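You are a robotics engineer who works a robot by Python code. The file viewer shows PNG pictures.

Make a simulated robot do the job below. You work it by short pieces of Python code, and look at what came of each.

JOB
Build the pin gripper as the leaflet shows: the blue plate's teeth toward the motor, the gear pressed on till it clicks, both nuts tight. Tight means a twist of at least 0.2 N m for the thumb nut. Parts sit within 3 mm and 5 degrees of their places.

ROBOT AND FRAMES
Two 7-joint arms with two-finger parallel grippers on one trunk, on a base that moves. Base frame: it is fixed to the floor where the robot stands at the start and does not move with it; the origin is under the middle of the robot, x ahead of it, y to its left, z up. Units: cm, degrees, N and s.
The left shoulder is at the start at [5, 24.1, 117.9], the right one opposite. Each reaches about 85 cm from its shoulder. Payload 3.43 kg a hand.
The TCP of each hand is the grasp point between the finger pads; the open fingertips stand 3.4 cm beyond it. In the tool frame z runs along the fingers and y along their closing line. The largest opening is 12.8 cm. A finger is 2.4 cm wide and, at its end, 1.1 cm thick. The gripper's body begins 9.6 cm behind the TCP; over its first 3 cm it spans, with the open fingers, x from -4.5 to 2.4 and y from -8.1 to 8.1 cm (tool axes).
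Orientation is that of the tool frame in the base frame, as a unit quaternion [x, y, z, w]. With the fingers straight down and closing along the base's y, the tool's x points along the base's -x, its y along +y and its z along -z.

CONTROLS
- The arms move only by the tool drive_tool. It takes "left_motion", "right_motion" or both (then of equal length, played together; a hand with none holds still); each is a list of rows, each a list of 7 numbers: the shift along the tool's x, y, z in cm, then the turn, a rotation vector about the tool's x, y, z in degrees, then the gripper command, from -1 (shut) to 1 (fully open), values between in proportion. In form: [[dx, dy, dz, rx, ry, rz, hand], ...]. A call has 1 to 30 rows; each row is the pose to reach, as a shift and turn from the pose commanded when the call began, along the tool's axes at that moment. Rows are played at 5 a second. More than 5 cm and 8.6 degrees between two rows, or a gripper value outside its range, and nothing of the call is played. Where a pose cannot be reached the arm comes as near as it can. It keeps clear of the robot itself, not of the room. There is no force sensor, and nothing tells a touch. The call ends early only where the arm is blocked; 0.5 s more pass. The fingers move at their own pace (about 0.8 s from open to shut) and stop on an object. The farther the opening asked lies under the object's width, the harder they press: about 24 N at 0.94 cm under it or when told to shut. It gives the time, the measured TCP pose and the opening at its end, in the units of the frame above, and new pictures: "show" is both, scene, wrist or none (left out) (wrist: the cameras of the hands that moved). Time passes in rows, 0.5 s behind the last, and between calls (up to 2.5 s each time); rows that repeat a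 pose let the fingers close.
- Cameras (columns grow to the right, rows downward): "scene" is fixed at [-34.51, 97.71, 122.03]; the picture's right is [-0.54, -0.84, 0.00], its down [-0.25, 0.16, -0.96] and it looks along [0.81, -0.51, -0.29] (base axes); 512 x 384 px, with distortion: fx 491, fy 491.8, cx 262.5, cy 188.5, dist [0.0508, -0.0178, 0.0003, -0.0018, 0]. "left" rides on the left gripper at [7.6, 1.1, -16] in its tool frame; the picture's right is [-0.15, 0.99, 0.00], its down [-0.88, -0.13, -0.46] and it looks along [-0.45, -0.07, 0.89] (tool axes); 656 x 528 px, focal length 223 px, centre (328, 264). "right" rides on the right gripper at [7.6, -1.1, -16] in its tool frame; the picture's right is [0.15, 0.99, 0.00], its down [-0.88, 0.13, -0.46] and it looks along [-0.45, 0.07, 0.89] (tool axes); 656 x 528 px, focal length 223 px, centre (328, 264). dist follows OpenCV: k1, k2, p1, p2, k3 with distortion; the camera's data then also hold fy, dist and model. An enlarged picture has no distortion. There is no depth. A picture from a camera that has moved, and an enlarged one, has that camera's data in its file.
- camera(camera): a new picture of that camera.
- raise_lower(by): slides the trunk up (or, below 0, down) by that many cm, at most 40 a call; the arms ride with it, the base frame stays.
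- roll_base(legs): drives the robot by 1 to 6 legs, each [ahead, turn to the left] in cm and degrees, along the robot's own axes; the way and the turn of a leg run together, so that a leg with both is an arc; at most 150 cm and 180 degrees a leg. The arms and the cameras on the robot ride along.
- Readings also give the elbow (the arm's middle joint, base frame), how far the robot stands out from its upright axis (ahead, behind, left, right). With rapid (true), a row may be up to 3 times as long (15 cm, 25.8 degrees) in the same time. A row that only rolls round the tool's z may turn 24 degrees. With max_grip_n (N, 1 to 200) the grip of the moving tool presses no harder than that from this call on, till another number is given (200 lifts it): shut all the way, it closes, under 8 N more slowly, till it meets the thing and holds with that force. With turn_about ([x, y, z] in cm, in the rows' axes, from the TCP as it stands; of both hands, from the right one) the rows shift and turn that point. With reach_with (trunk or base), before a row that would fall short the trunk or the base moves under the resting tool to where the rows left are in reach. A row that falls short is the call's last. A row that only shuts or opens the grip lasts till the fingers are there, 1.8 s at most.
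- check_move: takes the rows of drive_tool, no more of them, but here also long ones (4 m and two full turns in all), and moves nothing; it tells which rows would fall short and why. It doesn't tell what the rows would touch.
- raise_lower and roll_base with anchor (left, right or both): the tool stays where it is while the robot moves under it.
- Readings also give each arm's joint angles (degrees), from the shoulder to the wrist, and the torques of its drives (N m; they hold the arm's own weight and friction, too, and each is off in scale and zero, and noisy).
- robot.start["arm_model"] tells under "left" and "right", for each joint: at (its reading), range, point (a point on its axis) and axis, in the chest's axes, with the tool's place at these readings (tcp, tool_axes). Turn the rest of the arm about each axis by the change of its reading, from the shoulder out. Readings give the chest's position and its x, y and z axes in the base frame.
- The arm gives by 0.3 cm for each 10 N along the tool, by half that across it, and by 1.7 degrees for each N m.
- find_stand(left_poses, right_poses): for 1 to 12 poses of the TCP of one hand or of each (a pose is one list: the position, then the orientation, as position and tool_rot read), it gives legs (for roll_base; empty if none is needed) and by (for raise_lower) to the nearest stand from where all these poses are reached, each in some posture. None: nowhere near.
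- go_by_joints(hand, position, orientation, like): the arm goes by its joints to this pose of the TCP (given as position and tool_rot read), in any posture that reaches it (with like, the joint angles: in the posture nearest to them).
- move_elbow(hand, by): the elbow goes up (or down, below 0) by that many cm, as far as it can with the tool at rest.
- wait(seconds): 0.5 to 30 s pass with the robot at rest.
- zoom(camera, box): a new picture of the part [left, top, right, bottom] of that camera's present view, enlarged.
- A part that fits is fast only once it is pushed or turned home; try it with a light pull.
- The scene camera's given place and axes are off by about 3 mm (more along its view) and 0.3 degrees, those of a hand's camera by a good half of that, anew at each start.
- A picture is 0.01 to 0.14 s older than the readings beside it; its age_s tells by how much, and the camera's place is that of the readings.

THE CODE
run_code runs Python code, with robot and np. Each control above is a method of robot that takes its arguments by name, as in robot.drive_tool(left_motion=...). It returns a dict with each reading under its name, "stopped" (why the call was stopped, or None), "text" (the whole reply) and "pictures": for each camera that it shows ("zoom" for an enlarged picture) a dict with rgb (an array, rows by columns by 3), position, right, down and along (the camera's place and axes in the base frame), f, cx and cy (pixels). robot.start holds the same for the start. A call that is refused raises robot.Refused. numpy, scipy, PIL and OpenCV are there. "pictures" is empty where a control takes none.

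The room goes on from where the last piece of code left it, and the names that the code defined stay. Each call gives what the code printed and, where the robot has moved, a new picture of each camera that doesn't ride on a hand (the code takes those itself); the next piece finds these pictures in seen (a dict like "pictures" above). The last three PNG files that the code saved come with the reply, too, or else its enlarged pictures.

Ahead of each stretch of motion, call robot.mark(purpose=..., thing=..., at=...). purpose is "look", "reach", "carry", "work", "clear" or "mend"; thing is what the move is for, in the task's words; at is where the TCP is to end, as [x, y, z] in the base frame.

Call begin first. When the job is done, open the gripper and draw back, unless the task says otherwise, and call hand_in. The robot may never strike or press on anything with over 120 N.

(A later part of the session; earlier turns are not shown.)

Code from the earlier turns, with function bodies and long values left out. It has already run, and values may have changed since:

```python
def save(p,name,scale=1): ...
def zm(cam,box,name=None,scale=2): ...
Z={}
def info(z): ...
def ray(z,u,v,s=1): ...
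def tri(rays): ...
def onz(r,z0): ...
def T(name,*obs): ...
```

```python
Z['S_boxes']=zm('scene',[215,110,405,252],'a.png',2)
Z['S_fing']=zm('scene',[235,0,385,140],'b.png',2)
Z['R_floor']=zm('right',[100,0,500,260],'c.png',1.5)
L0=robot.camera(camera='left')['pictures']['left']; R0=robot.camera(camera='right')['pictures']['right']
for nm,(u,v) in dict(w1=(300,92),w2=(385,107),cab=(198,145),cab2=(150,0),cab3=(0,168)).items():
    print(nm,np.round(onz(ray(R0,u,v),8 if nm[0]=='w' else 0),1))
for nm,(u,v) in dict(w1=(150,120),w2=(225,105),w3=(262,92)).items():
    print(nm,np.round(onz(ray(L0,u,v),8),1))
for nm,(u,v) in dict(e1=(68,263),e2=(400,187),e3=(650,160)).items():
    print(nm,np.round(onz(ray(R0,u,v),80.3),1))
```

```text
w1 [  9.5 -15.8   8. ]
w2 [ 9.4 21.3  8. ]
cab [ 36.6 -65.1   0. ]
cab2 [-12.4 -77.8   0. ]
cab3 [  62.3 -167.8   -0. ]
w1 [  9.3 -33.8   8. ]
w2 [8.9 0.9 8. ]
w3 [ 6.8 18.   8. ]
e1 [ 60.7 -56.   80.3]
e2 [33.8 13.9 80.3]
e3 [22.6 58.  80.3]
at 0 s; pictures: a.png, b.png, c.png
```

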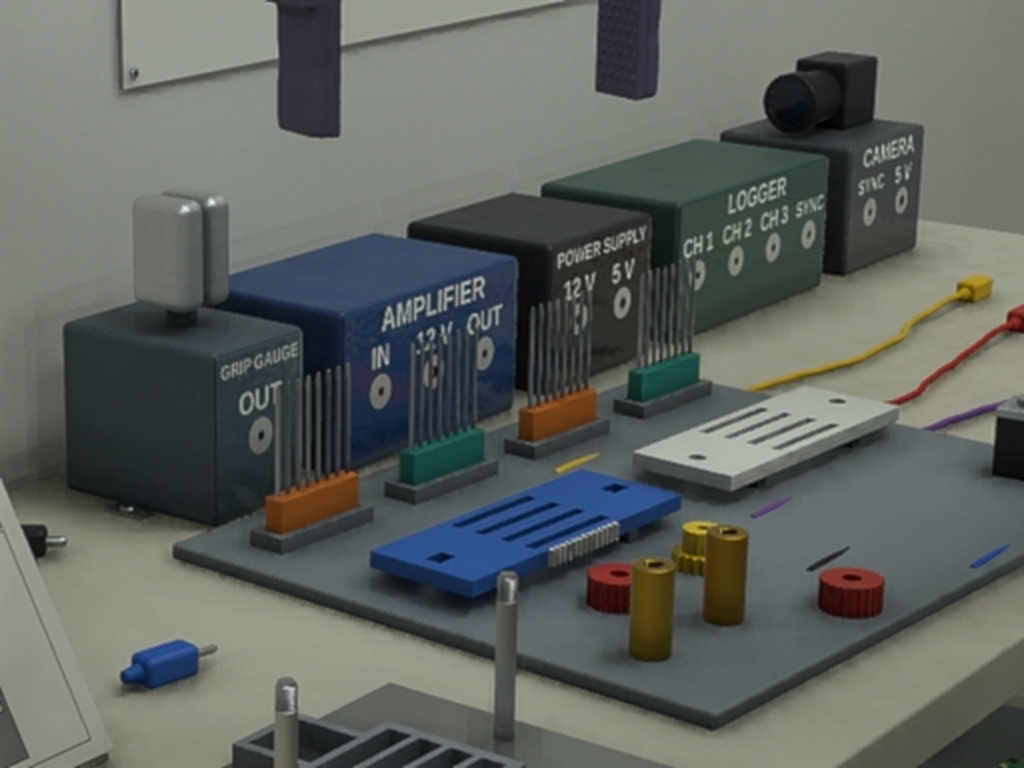

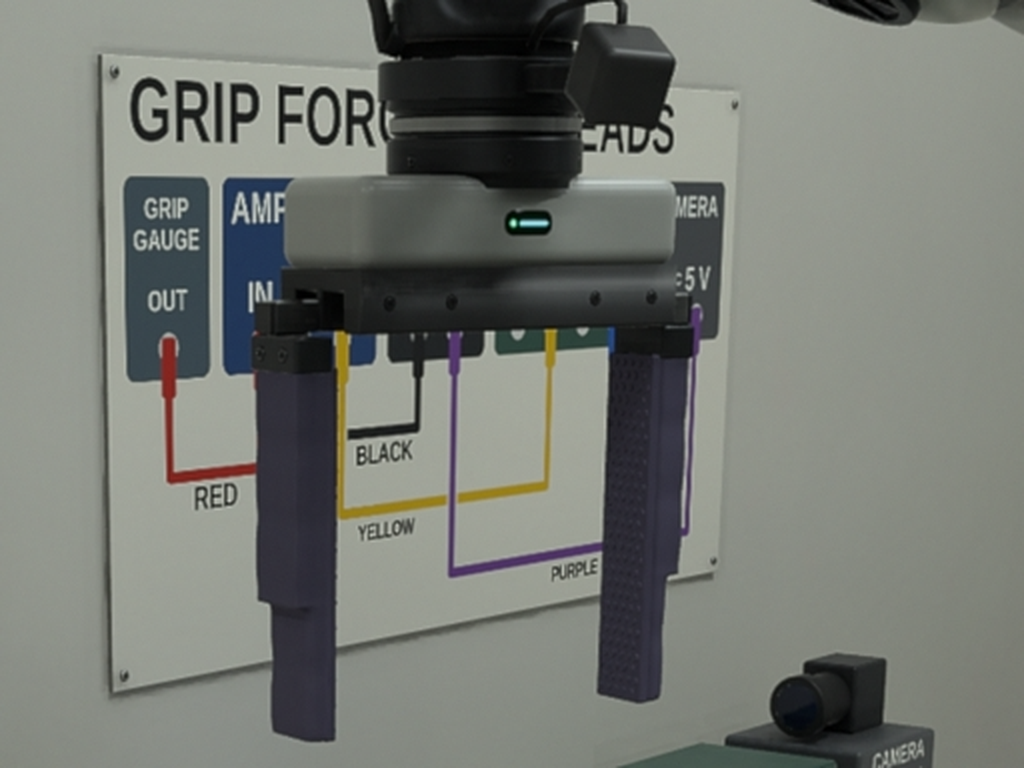

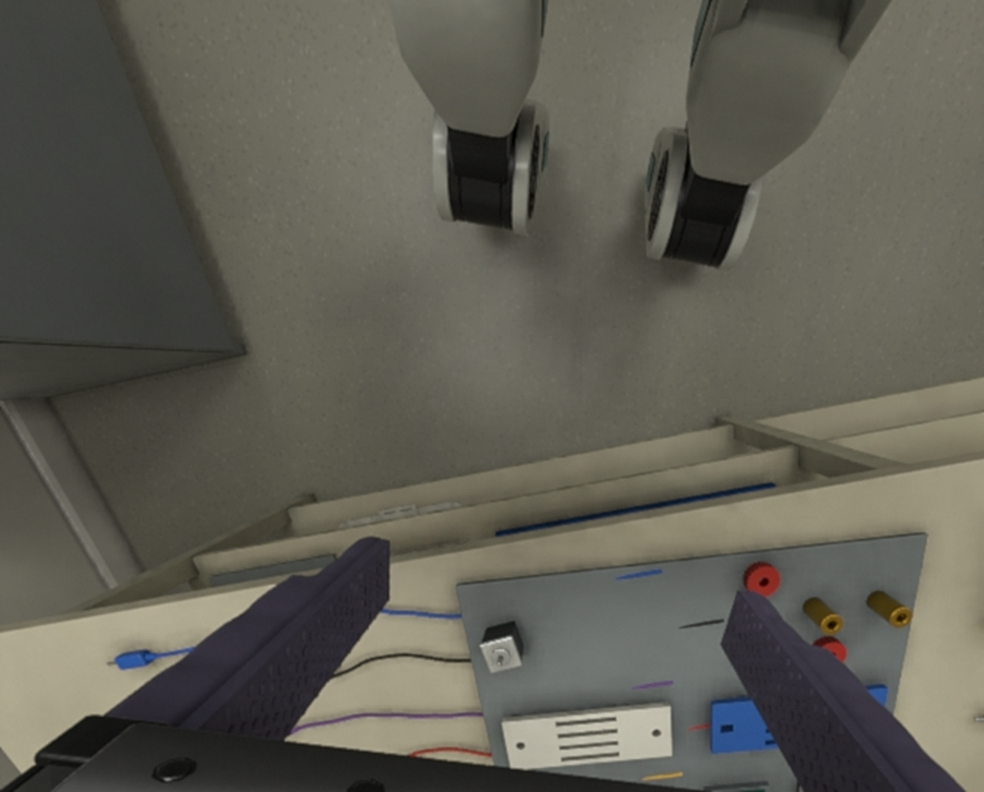

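```python
from scipy.spatial.transform import Rotation as Rot
from scipy.optimize import least_squares
TH=np.radians(18.6); U=np.array([np.cos(TH),np.sin(TH),0]); V=np.array([-np.sin(TH),np.cos(TH),0]); EZ=np.array([0,0,1.])
def uv(p): return np.round([p@U,p@V,p[2]],2)
zb=Z['S_boxes']
# scene bias estimate from triangulated mat corner
print('mat corner scene-only',onz(ray(Z['S_motor'],977,320,2),80.74))
for nm,(u,v,z0) in dict(h1=(270,549,80.75),h1b=(373,520,80.75),h2=(404,503,80.75),h3=(524,456,80.75),h4=(632,417,80.75),matBL=(175,551,80.75),matFL=(718,721,80.75),gg_fl=(214,524,80.3),gg_bl=(70,490,80.3),amp_fr=(515,412,80.3),log_fr=(823,280,80.3)).items():
    p=onz(ray(zb,u,v,2),z0); print(nm,np.round(p,1),uv(p))
def onu(r,u0):
    o,d=r; return o+d*(u0-o@U)/(d@U)
def onv(r,v0):
    o,d=r; return o+d*(v0-o@V)/(d@V)
print('gg top',uv(onv(ray(zb,214,350,2),uv(onz(ray(zb,214,524,2),80.3))[1])))
for nm,(u,v) in dict(a=(165,200),b=(197,210)).items(): print('gauge knob',uv(onu(ray(zb,u,v,2),80)), uv(onu(ray(zb,u,v,2),78)))
print('pin top',uv(onu(ray(zb,279,382,2),70.5)),uv(onu(ray(zb,279,502,2),70.5)))
S0=robot.camera(camera='scene')['pictures']['scene']
for nm,(u,v) in dict(lf_br=(235,247),lf_bl=(40,343)).items():
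    p=onz(ray(S0,u,v),80.8); print(nm,np.round(p,1),uv(p))
pbr=onz(ray(S0,235,247),80.8)
print('leaflet top right',uv(onv(ray(S0,181,117),pbr@V)))
print('leaflet corner L', uv(onz(ray(Z['L_base'],681,778,1.5),81)))
AM=robot.start['arm_model']
def fk(side,q):
    m=AM[side]; R=np.eye(3); t=np.zeros(3); pts=[]
    for a,p,ax,qq in zip(m['at'],m['point'],m['axis'],q):
        p=np.array(p);ax=np.array(ax)/np.linalg.norm(ax)
        pts.append(R@p+t)
        Rj=Rot.from_rotvec(ax*np.radians(qq-a)).as_matrix()
        t=R@(p-Rj@p)+t; R=R@Rj
    return R@np.array(m['tcp'])+t, R@np.array(m['tool_axes']).T, pts
def Rdown(yaw):
    return Rot.from_euler('z',yaw,degrees=True).as_matrix()@np.diag([-1.,1,-1])
def ik(side,p,R,q0,w=0.002):
    lo=np.array(AM[side]['range'])[:,0]+2; hi=np.array(AM[side]['range'])[:,1]-2
    def f(q):
        pp,RR,_=fk(side,q)
        return np.r_[pp-p,30*Rot.from_matrix(RR@R.T).as_rotvec(),w*(q-q0)]
    s=least_squares(f,np.clip(q0,lo+.1,hi-.1),bounds=(lo,hi))
    return s.x,np.linalg.norm(s.fun[:6])
```

```text
mat corner scene-only [47.24054685 -7.42218229 80.74      ]
h1 [62.5 35.2 80.8] [70.52 13.44 80.75]
h1b [63.4 28.9 80.8] [69.26  7.15 80.75]
h2 [64.6 26.2 80.8] [69.6   4.17 80.75]
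h3 [67.5 16.6 80.8] [69.23 -5.79 80.75]
h4 [69.8  7.4 80.8] [ 68.53 -15.24  80.75]
matBL [64.7 39.1 80.8] [73.75 16.4  80.75]
matFL [36.4 31.2 80.8] [44.5  17.99 80.75]
gg_fl [68.  34.9 80.3] [75.61 11.36 80.3 ]
gg_bl [76.3 38.2 80.3] [84.5  11.91 80.3 ]
amp_fr [75.1 11.2 80.3] [ 74.77 -13.32  80.3 ]
log_fr [ 88.1 -24.3  80.3] [ 75.79 -51.16  80.3 ]
gg top [75.57 11.36 88.96]
gauge knob [80.    9.65 95.26] [78.   11.96 95.92]
gauge knob [80.    7.29 94.37] [78.    9.65 95.05]
pin top [70.5  12.82 88.64] [70.5  12.8  82.88]
lf_br [47.5 52.3 80.8] [61.67 34.42 80.8 ]
lf_bl [33.1 92.  80.8] [60.72 76.68 80.8 ]
leaflet top right [ 76.32  34.42 106.3 ]
leaflet corner L [61.57 34.09 81.  ]
at 0 s; pictures: none, as the robot has not moved
```

```python
def P(u,v,z): return u*U+v*V+z*EZ
tg=dict(motor=(P(48.1,-19.2,85.5),10),mp=(P(53.8,32.7,86),0),r1=(P(70.5,10.3,85.5),0),r1up=(P(70.5,10.3,95),0),r4=(P(69.7,-18.3,85.5),0),r4up=(P(69.7,-18.3,95),0),r3=(P(70,-8.8,85.5),0),slot=(P(47,32.7,86),0),slotup=(P(47,32.7,96),0),
 sp=(P(50.3,13.5,86),0),pR=(P(49.2,26.1,90),0),pL=(P(49.2,39.3,90),0),blue=(P(61,3,85),-90),blueP=(P(49.2,36.5,89),90),white=(P(59.4,-17,85),-90),nut=(P(46.3,3.5,84.5),0))
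def test(side,x,y,hd,dz=0,verbose=True):
    Rb=Rot.from_euler('z',hd,degrees=True).as_matrix(); c=np.array([x,y,117.86+dz])
    q=np.array(AM[side]['at']); 
    for k,(p,yaw) in tg.items():
        pc=Rb.T@(p-c); Rc=Rb.T@Rdown(18.6+yaw)
        q1,e=ik(side,pc,Rc,q)
        sh=np.array([5,24.1 if side=='left' else -24.1,0])
        d=np.linalg.norm(pc+[0,0,23.6]-sh)
        print(f'{k:7s} e={e:.2f} d={d:.1f}',np.round(q1).astype(int), np.round(Rb@fk(side,q1)[2][3]+c,0))
for st in [(13,0,0,-5),(16,-4,5,-5)]:
    print(st); test('left',*st)
print(robot.find_stand(left_poses=[list(p)+list(Rot.from_matrix(Rdown(18.6+y)).as_quat()) for k,(p,y) in list(tg.items())[:12]])['text'])
print(robot.find_stand(right_poses=[list(p)+list(Rot.from_matrix(Rdown(18.6+y)).as_quat()) for k,(p,y) in list(tg.items())[:12]])['text'])
```

```text
(13, 0, 0, -5)
motor   e=13.59 d=43.3 [-64 145  61 124 100 -54 111] [ 42.  40. 124.]
mp      e=0.00 d=33.1 [ -42   66   49  122   77 -102   32] [ 11.  53. 104.]
r1      e=0.00 d=46.4 [-59 140  34  89 118 -59  48] [ 40.  43. 124.]
r1up    e=0.00 d=46.6 [-48 139  36  88 123 -70  45] [ 37.  44. 128.]
r4      e=15.17 d=57.3 [-64 145  54  99 108 -53  73] [ 42.  41. 123.]
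r4up    e=13.19 d=57.5 [-64 145  66  95 110 -66  73] [ 42.  40. 124.]
r3      e=8.50 d=52.3 [-64 145  50  95 110 -57  67] [ 42.  41. 123.]
slot    e=0.00 d=27.4 [ -50   54   59  134   75 -107   31] [  6.  50. 101.]
slotup  e=0.00 d=28.0 [ 29 142 -47 133 122 -59  19] [  8.  44. 134.]
sp      e=0.00 d=26.0 [-40 116  26 137  91 -64  80] [ 29.  52. 123.]
pR      e=0.00 d=26.1 [ -36   68   48  137   85 -109   50] [ 13.  53. 104.]
pL      e=0.00 d=33.0 [ -50   56   70  122   79 -113   18] [  6.  51. 102.]
blue    e=0.00 d=39.1 [-61 141  43 108 106 -58 -16] [ 41.  42. 124.]
blueP   e=0.00 d=31.2 [ -1 145 -52 126 138 -32  88] [ 19.  43. 137.]
white   e=12.23 d=48.8 [-64 145  56 111 104 -54  -4] [ 42.  41. 123.]
nut     e=0.00 d=25.9 [-57 141  42 137  90 -55 106] [ 40.  43. 125.]
(16, -4, 5, -5)
motor   e=12.48 d=40.4 [-64 145  62 128  99 -55 109] [ 42.  39. 124.]
mp      e=0.00 d=35.3 [ -41   69   47  117   78 -100   25] [ 11.  49. 105.]
r1      e=0.00 d=46.3 [-60 140  35  89 117 -59  43] [ 39.  42. 124.]
r1up    e=0.00 d=46.5 [-49 139  36  88 123 -70  41] [ 36.  41. 128.]
r4      e=14.54 d=55.4 [-64 145  55 102 107 -53  71] [ 42.  39. 123.]
r4up    e=12.54 d=55.5 [-64 145  67  98 109 -66  71] [ 41.  39. 124.]
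r3      e=8.01 d=50.8 [-64 145  51  98 109 -57  65] [ 42.  39. 123.]
slot    e=0.00 d=29.9 [ -50   56   59  129   75 -106   22] [  5.  46. 102.]
slotup  e=0.00 d=30.5 [ 28 139 -47 128 122 -61  12] [  8.  41. 133.]
sp      e=0.00 d=26.1 [-37 112  23 137  90 -67  72] [ 25.  50. 121.]
pR      e=0.00 d=27.9 [ -37   68   49  133   84 -109   41] [ 11.  49. 104.]
pL      e=0.00 d=35.9 [ -46   59   66  116   77 -113   10] [  7.  47. 102.]
blue    e=0.00 d=38.3 [-60 140  43 110 105 -58 -20] [ 39.  41. 124.]
blueP   e=0.00 d=33.9 [ -2 142 -50 120 140 -35  81] [ 19.  41. 136.]
white   e=11.37 d=46.5 [-64 145  57 114 103 -55  -6] [ 42.  39. 123.]
nut     e=0.00 d=24.5 [-56 136  41 140  88 -57 100] [ 37.  43. 125.]
legs: [[0.0, -26.6], [16.77, 0.0], [0.0, 11.6]]
by: 0.0
legs: [[0.0, -90.0], [-15.0, 0.0], [0.0, 150.0]]
by: 0.0
at 0 s; pictures: scene
```

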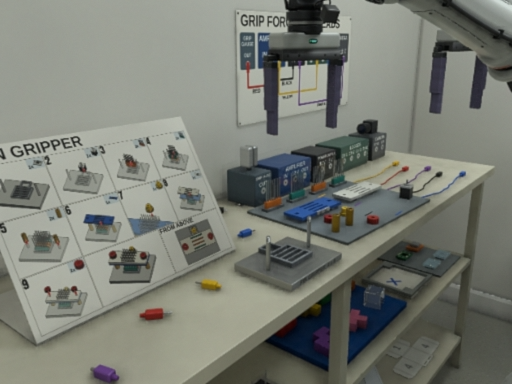

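```python
def relrow(p0,R0,p,R,g):
    return list(R0.T@(p-p0))+list(np.degrees(Rot.from_matrix(R0.T@R).as_rotvec()))+[g]
pL0=np.array(robot.start['left_position']); RL0=Rot.from_quat(robot.start['left_tool_rot']).as_matrix()
def chk(cu,cv,hd,dz,seq):
    c=P(cu,cv,dz); Rb=Rot.from_euler('z',hd,degrees=True).as_matrix()
    rows=[relrow(pL0,RL0,Rb.T@(p-c),Rb.T@Rdown(18.6+y),1) for p,y in seq]
    r=robot.check_move(left_motion=rows); return r
up=np.array([0,0,9.])
seq=[(tg['motor'][0]+up,10),tg['motor'],(tg['motor'][0]+up,10),(tg['mp'][0]+up,0),tg['mp'],(tg['mp'][0]+up,0),tg['r4up'],tg['r4'],tg['r4up'],tg['slotup'],tg['slot'],tg['slotup'],tg['r1up'],tg['r1']]
for st in [(15,-19,18.6,0),(15,-19,18.6,-6),(16,-12,5,0),(16,-12,5,-6)]:
    r=chk(*st,seq); print(st,r['text'])
print(r.keys())
```

```text
(15, -19, 18.6, 0) left hand would fall short: row 1, 2, 3, 4, 7, 8, 9, 10, 14 (row 1: the arm would meet the other arm; short by 13.3 cm and 3.0 degrees; another posture of the arm reaches the last pose; with reach_with the robot looks for a place from which the rows are in reach)
(15, -19, 18.6, -6) left hand would fall short: row 1, 2, 3, 4, 7, 8, 9, 10 (row 1: the arm would meet the other arm; short by 11.5 cm and 2.0 degrees; another posture of the arm reaches the last pose; with reach_with the robot looks for a place from which the rows are in reach)
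(16, -12, 5, 0) left hand would fall short: row 1, 2, 3, 4, 7, 8, 9, 10 (row 1: the arm would meet the other arm; short by 12.5 cm and 6.0 degrees; another posture of the arm reaches the last pose; with reach_with the robot looks for a place from which the rows are in reach)
(16, -12, 5, -6) left hand would fall short: row 1, 2, 3, 4, 7, 8, 9, 10 (row 1: the arm would meet the other arm; short by 10.7 cm and 6.0 degrees; another posture of the arm reaches the last pose; with reach_with the robot looks for a place from which the rows are in reach)
dict_keys(['stopped', 'text', 'left hand would fall short', 'pictures'])
at 0 s; pictures: scene
```

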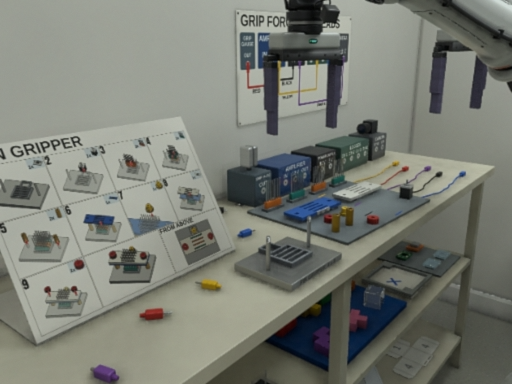

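```python
pR0=np.array(robot.start['right_position']); RR0=Rot.from_quat(robot.start['right_tool_rot']).as_matrix()
def chk(cu,cv,hd,dz,seq,pr=(30,-38,109.6)):
    c=P(cu,cv,dz); Rb=Rot.from_euler('z',hd,degrees=True).as_matrix()
    rows=[relrow(pL0,RL0,Rb.T@(p-c),Rb.T@Rdown(18.6+y),1) for p,y in seq]
    rr=[relrow(pR0,RR0,np.array(pr),RR0,1)]*len(rows)
    r=robot.check_move(left_motion=rows,right_motion=rr); return r
for st in [(15,-19,18.6,0),(15,-19,18.6,-6),(16,-12,5,0),(16,-12,5,-6),(16,-22,10,-3),(17,-22,18.6,-3)]:
    r=chk(*st,seq); print(st,r['text'])
```

```text
(15, -19, 18.6, 0) left hand would fall short: row 1, 2, 3, 4, 7, 8, 9, 10, 14 (row 1: joint 1, 2 at its end (1 is at the shoulder); short by 11.7 cm and 2.0 degrees; another posture of the arm reaches the last pose; with reach_with the robot looks for a place from which the rows are in reach)
(15, -19, 18.6, -6) left hand would fall short: row 1, 2, 3, 4, 7, 8, 9, 10 (row 1: joint 1, 2 at its end (1 is at the shoulder); short by 10.5 cm and 2.0 degrees; another posture of the arm reaches the last pose; with reach_with the robot looks for a place from which the rows are in reach)
(16, -12, 5, 0) left hand would fall short: row 1, 2, 3, 4, 7, 8, 9, 10 (row 1: joint 1, 2 at its end (1 is at the shoulder); short by 10.9 cm and 6.0 degrees; another posture of the arm reaches the last pose; with reach_with the robot looks for a place from which the rows are in reach)
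(16, -12, 5, -6) left hand would fall short: row 1, 2, 3, 4, 7, 8, 9, 10 (row 1: joint 1, 2 at its end (1 is at the shoulder); short by 9.8 cm and 5.0 degrees; another posture of the arm reaches the last pose; with reach_with the robot looks for a place from which the rows are in reach)
(16, -22, 10, -3) left hand would fall short: row 1, 2, 3, 7, 8, 9, 10 (row 1: joint 1, 2 at its end (1 is at the shoulder); short by 2.8 cm and 1.0 degrees; another posture of the arm reaches the last pose; with reach_with the robot looks for a place from which the rows are in reach)
(17, -22, 18.6, -3) left hand would fall short: row 1, 2, 3, 4, 7, 8, 9, 10 (row 1: joint 1, 2 at its end (1 is at the shoulder); short by 7.7 cm and 2.0 degrees; another posture of the arm reaches the last pose; with reach_with the robot looks for a place from which the rows are in reach)
at 0 s; pictures: scene
```

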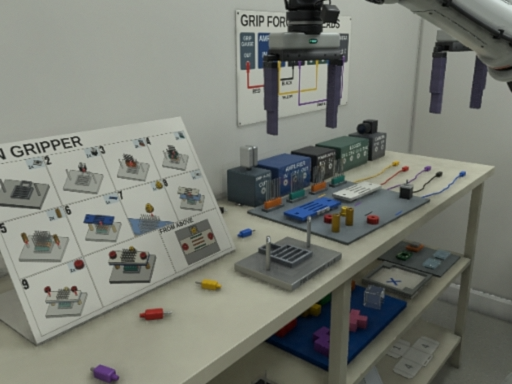

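```python
def ik2(side,p,R,q0):
    rg=np.array(AM[side]['range']); mid=rg.mean(1); half=(rg[:,1]-rg[:,0])/2
    def f(q):
        pp,RR,_=fk(side,q)
        return np.r_[10*(pp-p),300*Rot.from_matrix(RR@R.T).as_rotvec(),0.3*((q-mid)/half)**5]
    s=least_squares(f,np.clip(q0,rg[:,0]+1,rg[:,1]-1),bounds=(rg[:,0],rg[:,1]))
    return s.x,np.linalg.norm(s.fun[:6])/10
def test(side,cu,cv,hd,dz,q):
    Rb=Rot.from_euler('z',hd,degrees=True).as_matrix(); c=P(cu,cv,117.86+dz)
    for k,(p,yaw) in tg.items():
        pc=Rb.T@(p-c); Rc=Rb.T@Rdown(18.6+yaw)
        q1,e=ik2(side,pc,Rc,np.array(q,float))
        sh=np.array([5,24.1 if side=='left' else -24.1,0])
        d=np.linalg.norm(pc+[0,0,23.6]-sh)
        print(f'{k:7s} e={e:.2f} d={d:.1f}',np.round(q1).astype(int), uv(Rb@fk(side,q1)[2][3]+c).round())
for st in [(14,-17,18.6,0),(14,-12,5,0),(14,-4,0,0)]:
    print(st); test('left',*st,[95,20,-67,98,99,-100,80])
```

```text
(14, -17, 18.6, 0)
motor   e=0.00 d=40.2 [  86    9 -102  105   82  -79  107] [ 50.  10. 115.]
mp      e=0.00 d=44.0 [ 69  82 -81  96  86 -78  13] [ 25.  38. 116.]
r1      e=0.00 d=52.3 [ 83  38 -95  70  88 -80  33] [ 45.  24. 115.]
r1up    e=0.00 d=51.6 [  97   39 -101   72   98  -85   33] [ 44.  25. 121.]
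r4      e=0.00 d=57.4 [ 82  -3 -95  48  87 -82  51] [ 50.   4. 114.]
r4up    e=0.00 d=56.7 [ 95  -2 -99  51  99 -86  52] [ 50.   4. 120.]
r3      e=0.00 d=54.1 [ 84  14 -97  63  88 -80  50] [ 49.  12. 114.]
slot    e=0.00 d=38.8 [  3 101 -28 109  93 -64  15] [ 20.  38. 123.]
slotup  e=0.00 d=38.0 [ 14 110 -26 111 105 -73  11] [ 18.  37. 128.]
sp      e=0.00 d=33.0 [ 77  71 -92 122  79 -80  53] [ 31.  36. 115.]
pR      e=0.00 d=35.9 [ 67  88 -74 116  86 -83  27] [ 22.  38. 117.]
pL      e=0.00 d=44.4 [  0 102 -20  95 101 -70   1] [ 21.  38. 124.]
blue    e=0.00 d=43.2 [ 83  42 -97  98  83 -79 -34] [ 43.  26. 115.]
blueP   e=0.00 d=42.5 [ -3 102 -18 100  99 -68  96] [ 21.  38. 124.]
white   e=0.00 d=47.9 [ 84  10 -99  84  85 -79 -15] [ 50.  11. 114.]
nut     e=0.00 d=29.2 [ 78  56 -98 130  73 -81  76] [ 37.  32. 114.]
(14, -12, 5, 0)
motor   e=0.00 d=38.7 [  86   15 -102  109   82  -79  118] [ 55.   9. 115.]
mp      e=0.00 d=37.8 [ 36 106 -63 111  93 -61  21] [ 28.  40. 124.]
r1      e=0.00 d=46.8 [ 81  56 -93  88  86 -79  45] [ 48.  30. 115.]
r1up    e=0.00 d=46.0 [  99   57 -102   90   95  -86   46] [ 48.  30. 120.]
r4      e=0.00 d=54.2 [ 84  12 -97  63  88 -80  65] [ 55.   8. 114.]
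r4up    e=0.00 d=53.4 [  97   13 -101   66  100  -84   65] [ 55.   8. 121.]
r3      e=0.00 d=50.1 [ 84  29 -97  78  87 -79  63] [ 55.  17. 115.]
slot    e=0.00 d=32.8 [ 47 116 -79 123  90 -56  22] [ 23.  40. 126.]
slotup  e=0.00 d=31.8 [ 60 123 -69 125 100 -77  17] [ 18.  40. 126.]
sp      e=0.00 d=27.3 [ 60  85 -79 135  75 -79  64] [ 36.  39. 116.]
pR      e=0.00 d=29.6 [ 41 112 -62 130  91 -66  35] [ 26.  40. 126.]
pL      e=0.00 d=38.4 [ 56 117 -78 110  98 -67   6] [ 21.  40. 125.]
blue    e=0.00 d=38.3 [ 80  56 -95 110  80 -79 -21] [ 49.  30. 114.]
blueP   e=0.00 d=36.4 [ 53 116 -77 114  96 -64 102] [ 22.  40. 126.]
white   e=0.00 d=45.2 [  84   21 -100   92   84  -79   -4] [ 55.  12. 115.]
nut     e=0.00 d=24.8 [ 73  64 -97 140  68 -82  91] [ 45.  33. 113.]
(14, -4, 0, 0)
motor   e=0.00 d=43.3 [  85    7 -101   97   84  -79  120] [ 56.   9. 115.]
mp      e=0.00 d=32.5 [ 36 108 -65 123  88 -60  38] [ 32.  47. 125.]
r1      e=0.00 d=45.5 [ 82  54 -94  91  85 -79  57] [ 53.  34. 115.]
r1up    e=0.00 d=44.6 [ 100   55 -102   94   95  -86   57] [ 52.  34. 121.]
r4      e=0.00 d=56.7 [ 83   5 -95  51  88 -81  66] [ 56.   8. 114.]
r4up    e=0.00 d=56.0 [  96    6 -100   55  100  -86   67] [ 56.   8. 121.]
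r3      e=0.00 d=51.5 [ 84  23 -97  73  88 -80  68] [ 57.  18. 115.]
slot    e=0.00 d=27.0 [ 45 118 -80 135  82 -55  40] [ 27.  47. 127.]
slotup  e=0.00 d=25.8 [ 65 125 -71 138  98 -78  33] [ 21.  47. 125.]
sp      e=0.00 d=25.5 [ 71  76 -90 138  73 -81  82] [ 44.  42. 115.]
pR      e=0.00 d=24.8 [ 35 111 -56 140  87 -65  53] [ 31.  47. 126.]
pL      e=0.00 d=32.0 [ 60 123 -82 124  93 -66  21] [ 23.  47. 126.]
blue    e=0.00 d=38.5 [ 82  50 -97 109  80 -79 -10] [ 54.  32. 114.]
blueP   e=0.00 d=30.3 [ 56 120 -81 128  91 -63 118] [ 25.  47. 126.]
white   e=0.00 d=48.4 [ 84  13 -99  83  86 -79  -1] [ 57.  12. 114.]
nut     e=0.00 d=26.1 [  77   51 -101  137   69  -82  107] [ 53.  32. 113.]
at 0 s; pictures: none, as the robot has not moved
```

```python
cs=[onz(ray(Z['R_motor'],u,v,1.5),84.4) for u,v in [(186,306),(296,277),(332,377),(222,405)]]
print(np.round(cs,2),[round(np.linalg.norm(cs[i]-cs[i-1]),2) for i in range(4)],[round(np.degrees(np.arctan2(*(cs[i]-cs[i-1])[1::-1])),1) for i in range(4)])
robot.mark(purpose='reach',thing='motor',at=[51.6,-2.9,97])
r=robot.roll_base(legs=[[0,-29.8],[22.4,0],[0,48.4]])
print(r['text'])
```

```text
[[50.9  -4.47 84.4 ]
 [49.79 -2.02 84.4 ]
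 [52.28 -0.91 84.4 ]
 [53.41 -3.41 84.4 ]] [np.float64(2.72), np.float64(2.69), np.float64(2.73), np.float64(2.75)] [np.float64(-157.2), np.float64(114.5), np.float64(24.1), np.float64(-65.7)]
time: 7.5
left_position: [73.74, 6.33, 108.7]
left_tool_rot: [0.25, 0.968, 0.0, 0.0]
left_gripper_width: 12.8
left_joint angles: [-19.9, 116.3, 28.6, 102.0, 115.4, -90.9, 23.2]
left_joint torques: [11.88, 7.19, 6.02, -0.4, 0.09, 0.03, -0.02]
left_elbow: [54.12, 29.06, 130.88]
right_position: [51.39, -28.35, 109.6]
right_tool_rot: [0.25, 0.968, 0.0, 0.0]
right_gripper_width: 12.79
right_joint angles: [95.4, 9.9, -67.6, 97.7, 99.0, -112.3, 90.7]
right_joint torques: [15.89, 1.51, 4.8, -0.47, 0.11, -0.08, -0.01]
right_elbow: [36.57, -51.92, 121.37]
trunk travel left (down, up): [-35.0, 5.1]
robot x, y, heading: [18.8, -10.64, -29.1]
stands out: [44.4, 28.0, 58.5, 33.5]
chest position: [18.72, -10.49, 117.88]
chest axes: [[0.8746, -0.4848, 0.0], [0.4848, 0.8746, 0.0], [0.0, 0.0, 1.0]]
stopped in leg 2: the robot was blocked (the scanner: something stands in the base's way); the commanded pose is now the measured one
at 7 s; pictures: scene
```

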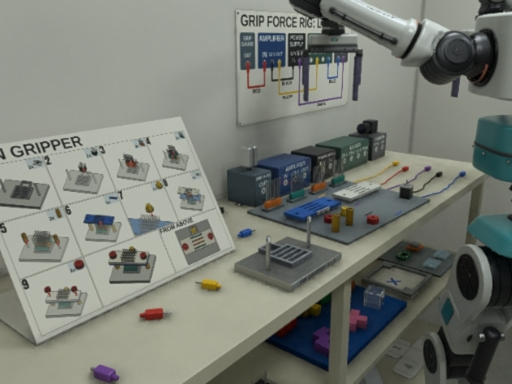

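```python
ST=r
L1=robot.camera(camera='left')['pictures']['left']; save(L1,'a.png',1.5)
R1=robot.camera(camera='right')['pictures']['right']; save(R1,'b.png',1.5)
print(info(L1))
```

```text
{'position': [67.77, 11.0, 124.5], 'right': [0.608, 0.7939, 0.0005], 'down': [0.706, -0.541, 0.4571], 'along': [0.3632, -0.2775, -0.8895], 'f': 222.7, 'cx': 328.0, 'cy': 264.0, 'age_s': 0.112}
at 7 s; pictures: a.png, b.png
```

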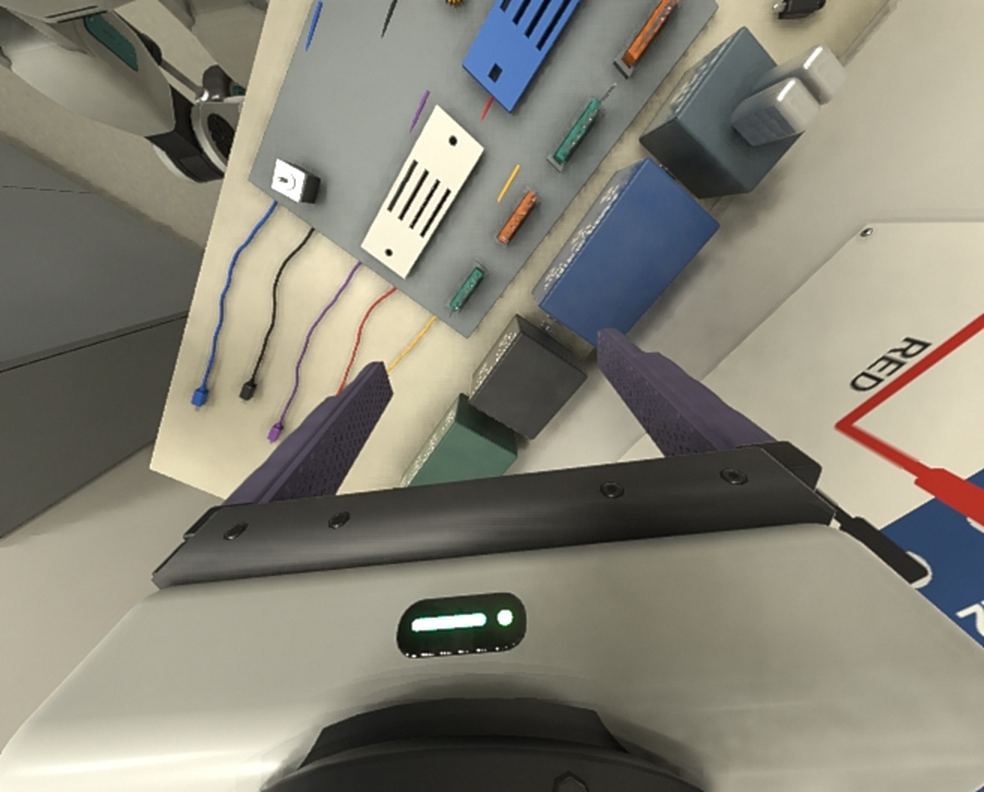

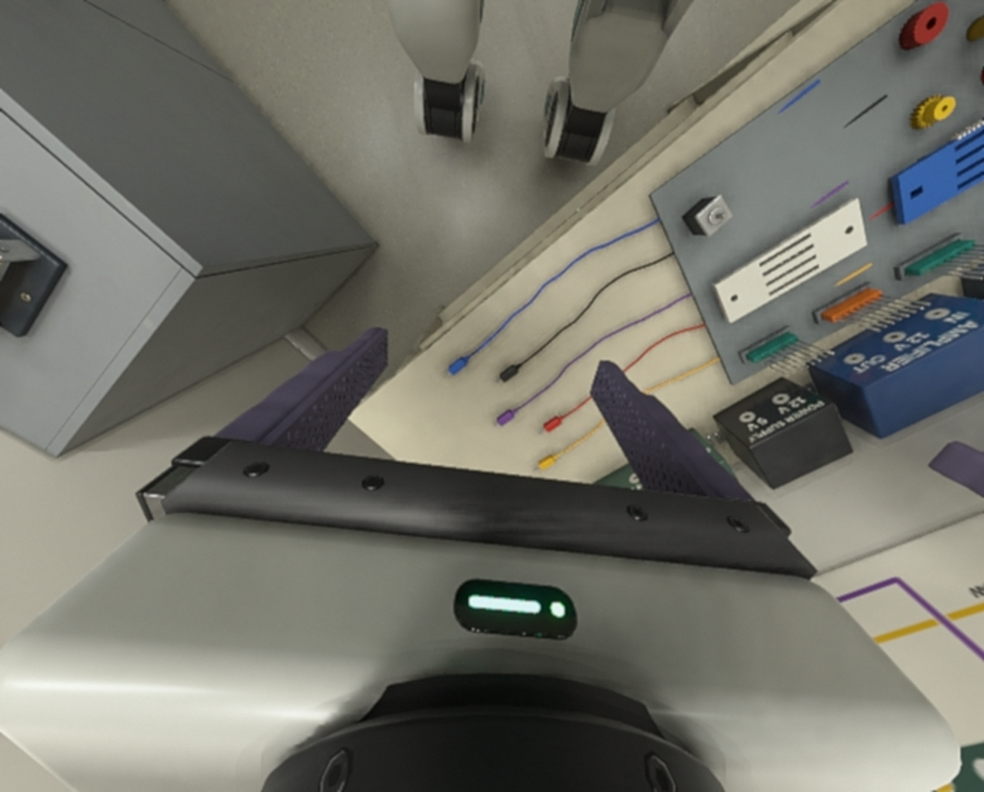

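```python
Z['L1_r34']=zm('left',[280,110,390,220],'a.png',1.5)
Z['L1_r12']=zm('left',[350,0,480,120],'b.png',1.5)
Z['L1_white']=zm('left',[165,60,335,195],'c.png',1.5)
Z['L1_blue']=zm('left',[290,0,400,88])
Z['R1_gear']=zm('right',[546,20,656,160])
Z['R1_rows']=zm('right',[480,150,656,260])
Z['R1_white']=zm('right',[440,110,590,225])
```

```text
at 7 s; pictures: a.png, b.png, c.png
```

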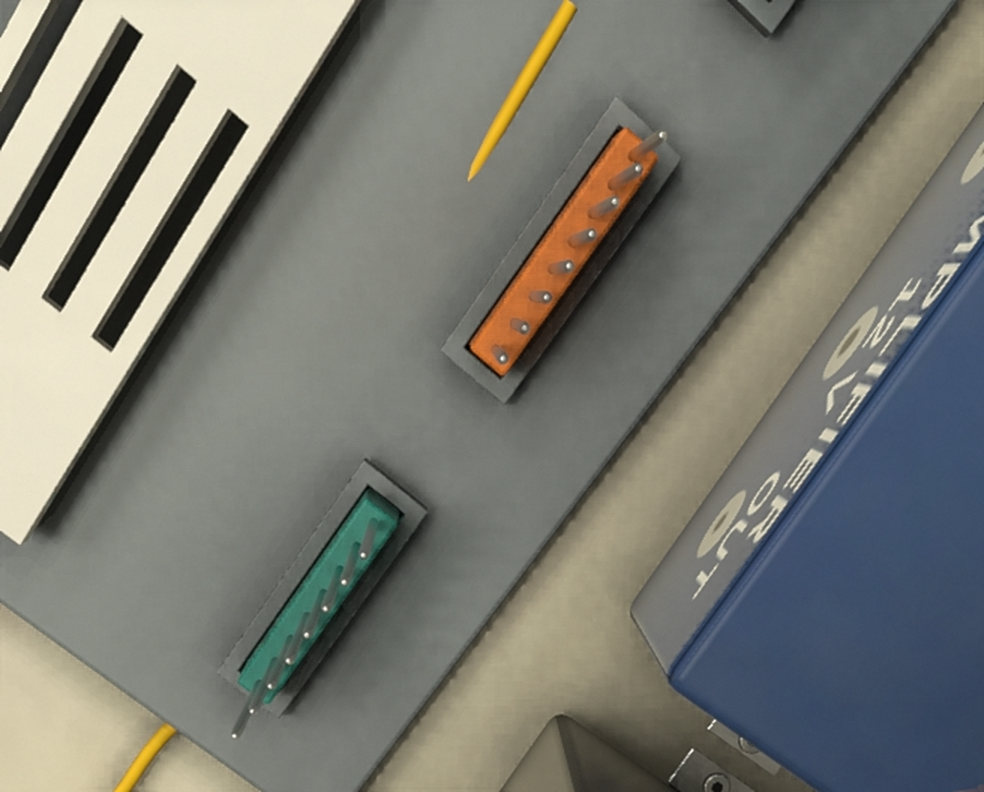

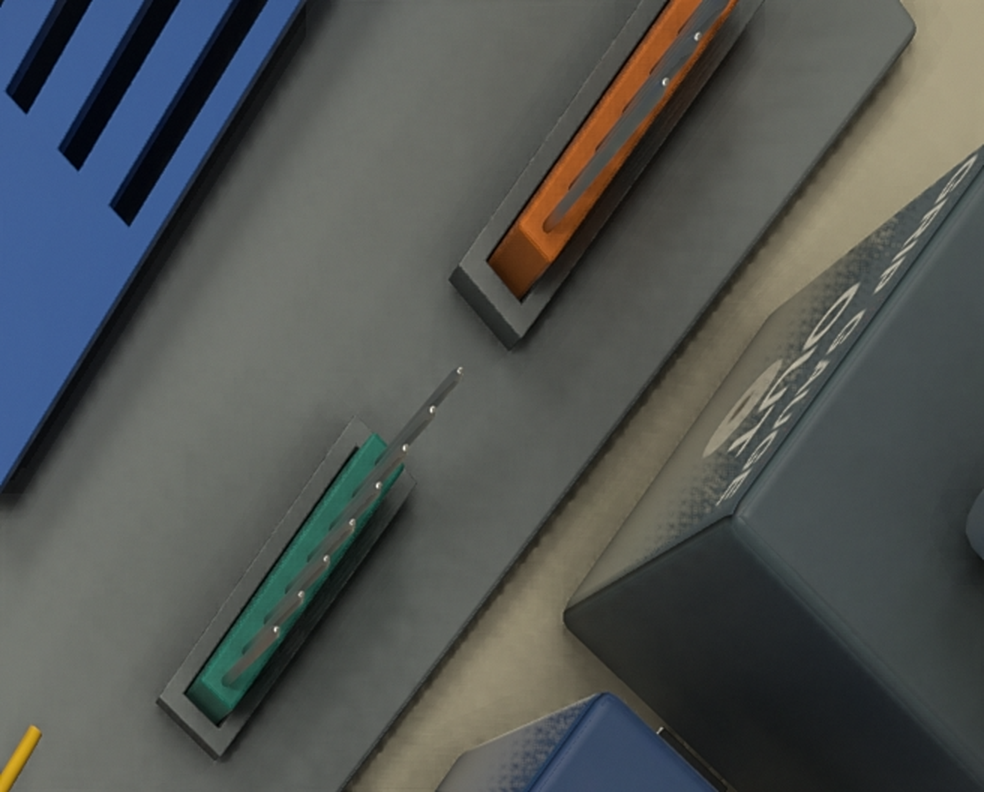

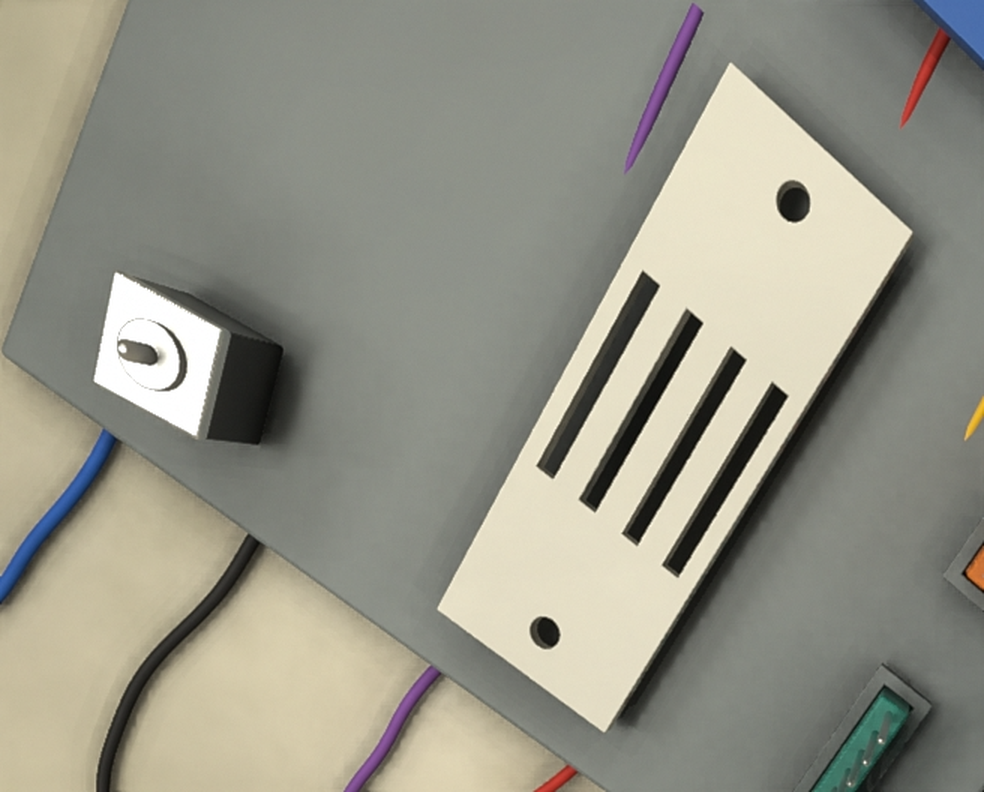

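```python
r=robot.roll_base(legs=[[0,47.7]]); ST=r
print(r['text'])
L2=robot.camera(camera='left')['pictures']['left']; save(L2,'a.png',1.5)
R2=robot.camera(camera='right')['pictures']['right']; save(R2,'b.png',1.5)
```

```text
time: 10.1
left_position: [43.07, 41.66, 108.67]
left_tool_rot: [-0.166, 0.986, 0.0, 0.0]
left_gripper_width: 12.8
left_joint angles: [-19.9, 116.3, 28.6, 102.0, 115.4, -90.8, 23.2]
left_joint torques: [11.1, 7.27, 6.0, -0.52, 0.13, 0.01, 0.02]
left_elbow: [12.77, 42.27, 131.14]
right_position: [54.02, 1.83, 109.49]
right_tool_rot: [-0.165, 0.986, 0.001, 0.0]
right_gripper_width: 12.79
right_joint angles: [95.4, 9.8, -67.6, 97.6, 98.9, -112.3, 90.6]
right_joint torques: [15.75, 1.82, 4.95, -0.03, 0.06, 0.04, -0.07]
right_elbow: [61.61, -24.8, 121.55]
trunk travel left (down, up): [-35.0, 5.1]
robot x, y, heading: [18.84, -9.82, 19.0]
stands out: [44.4, 28.0, 58.5, 33.5]
chest position: [18.74, -10.51, 117.87]
chest axes: [[0.9455, 0.3255, -0.0002], [-0.3255, 0.9455, 0.0003], [0.0003, -0.0003, 1.0]]
at 10 s; pictures: scene, a.png, b.png
```

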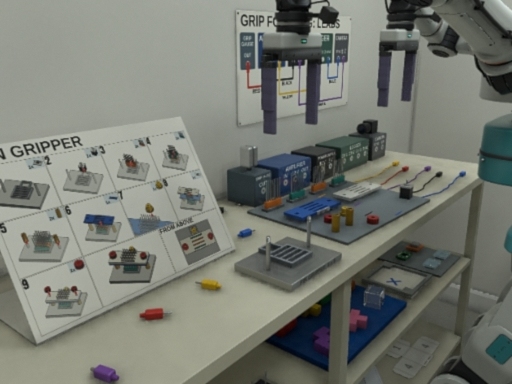

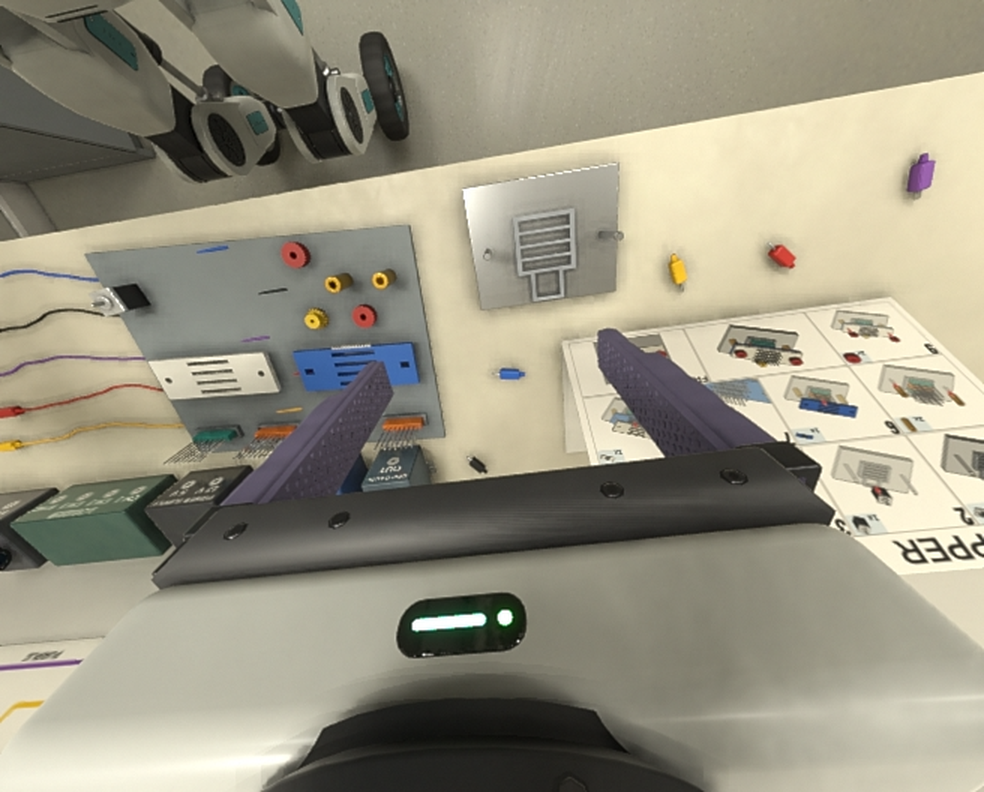

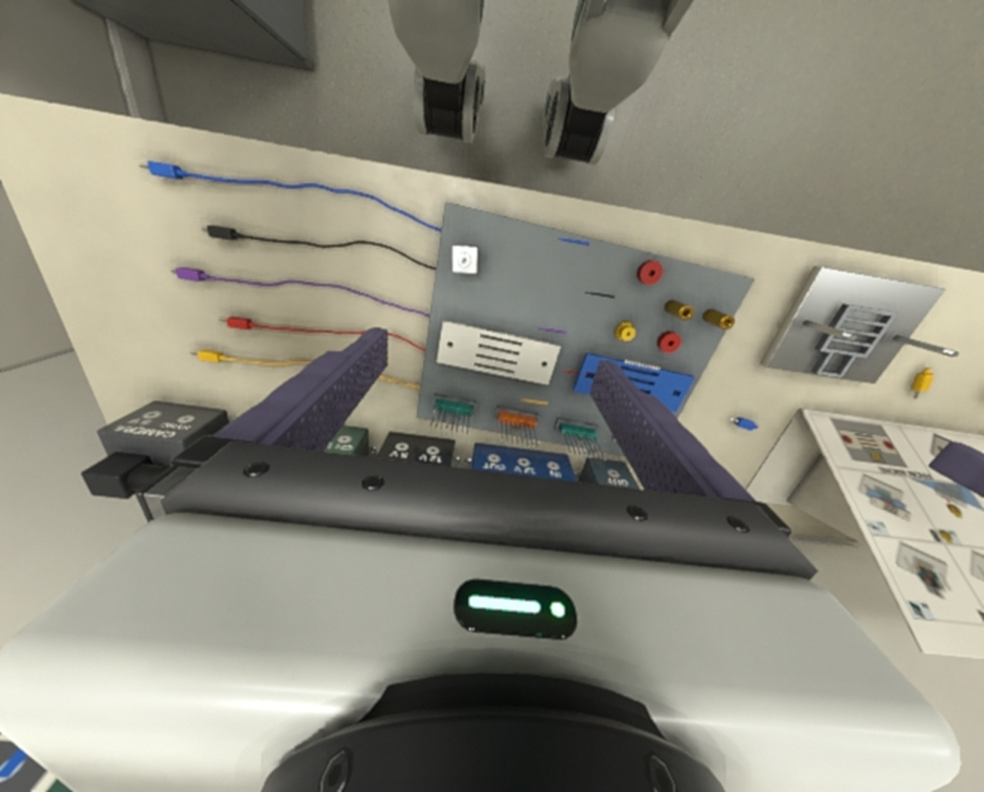

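```python
import time
Z['L2_base']=zm('left',[305,105,425,210],'a.png',1.5)
Z['L2_parts']=zm('left',[175,150,295,265],'b.png',1.5)
Z['L2_white']=zm('left',[50,160,200,300])
Z['R2_motor']=zm('right',[275,130,385,260],'c.png',1.5)
Z['R2_parts']=zm('right',[385,165,505,265])
Z['R2_base']=zm('right',[505,165,645,265])
Z['R2_rows']=zm('right',[280,215,410,305])
```

```text
at 10 s; pictures: a.png, b.png, c.png
```

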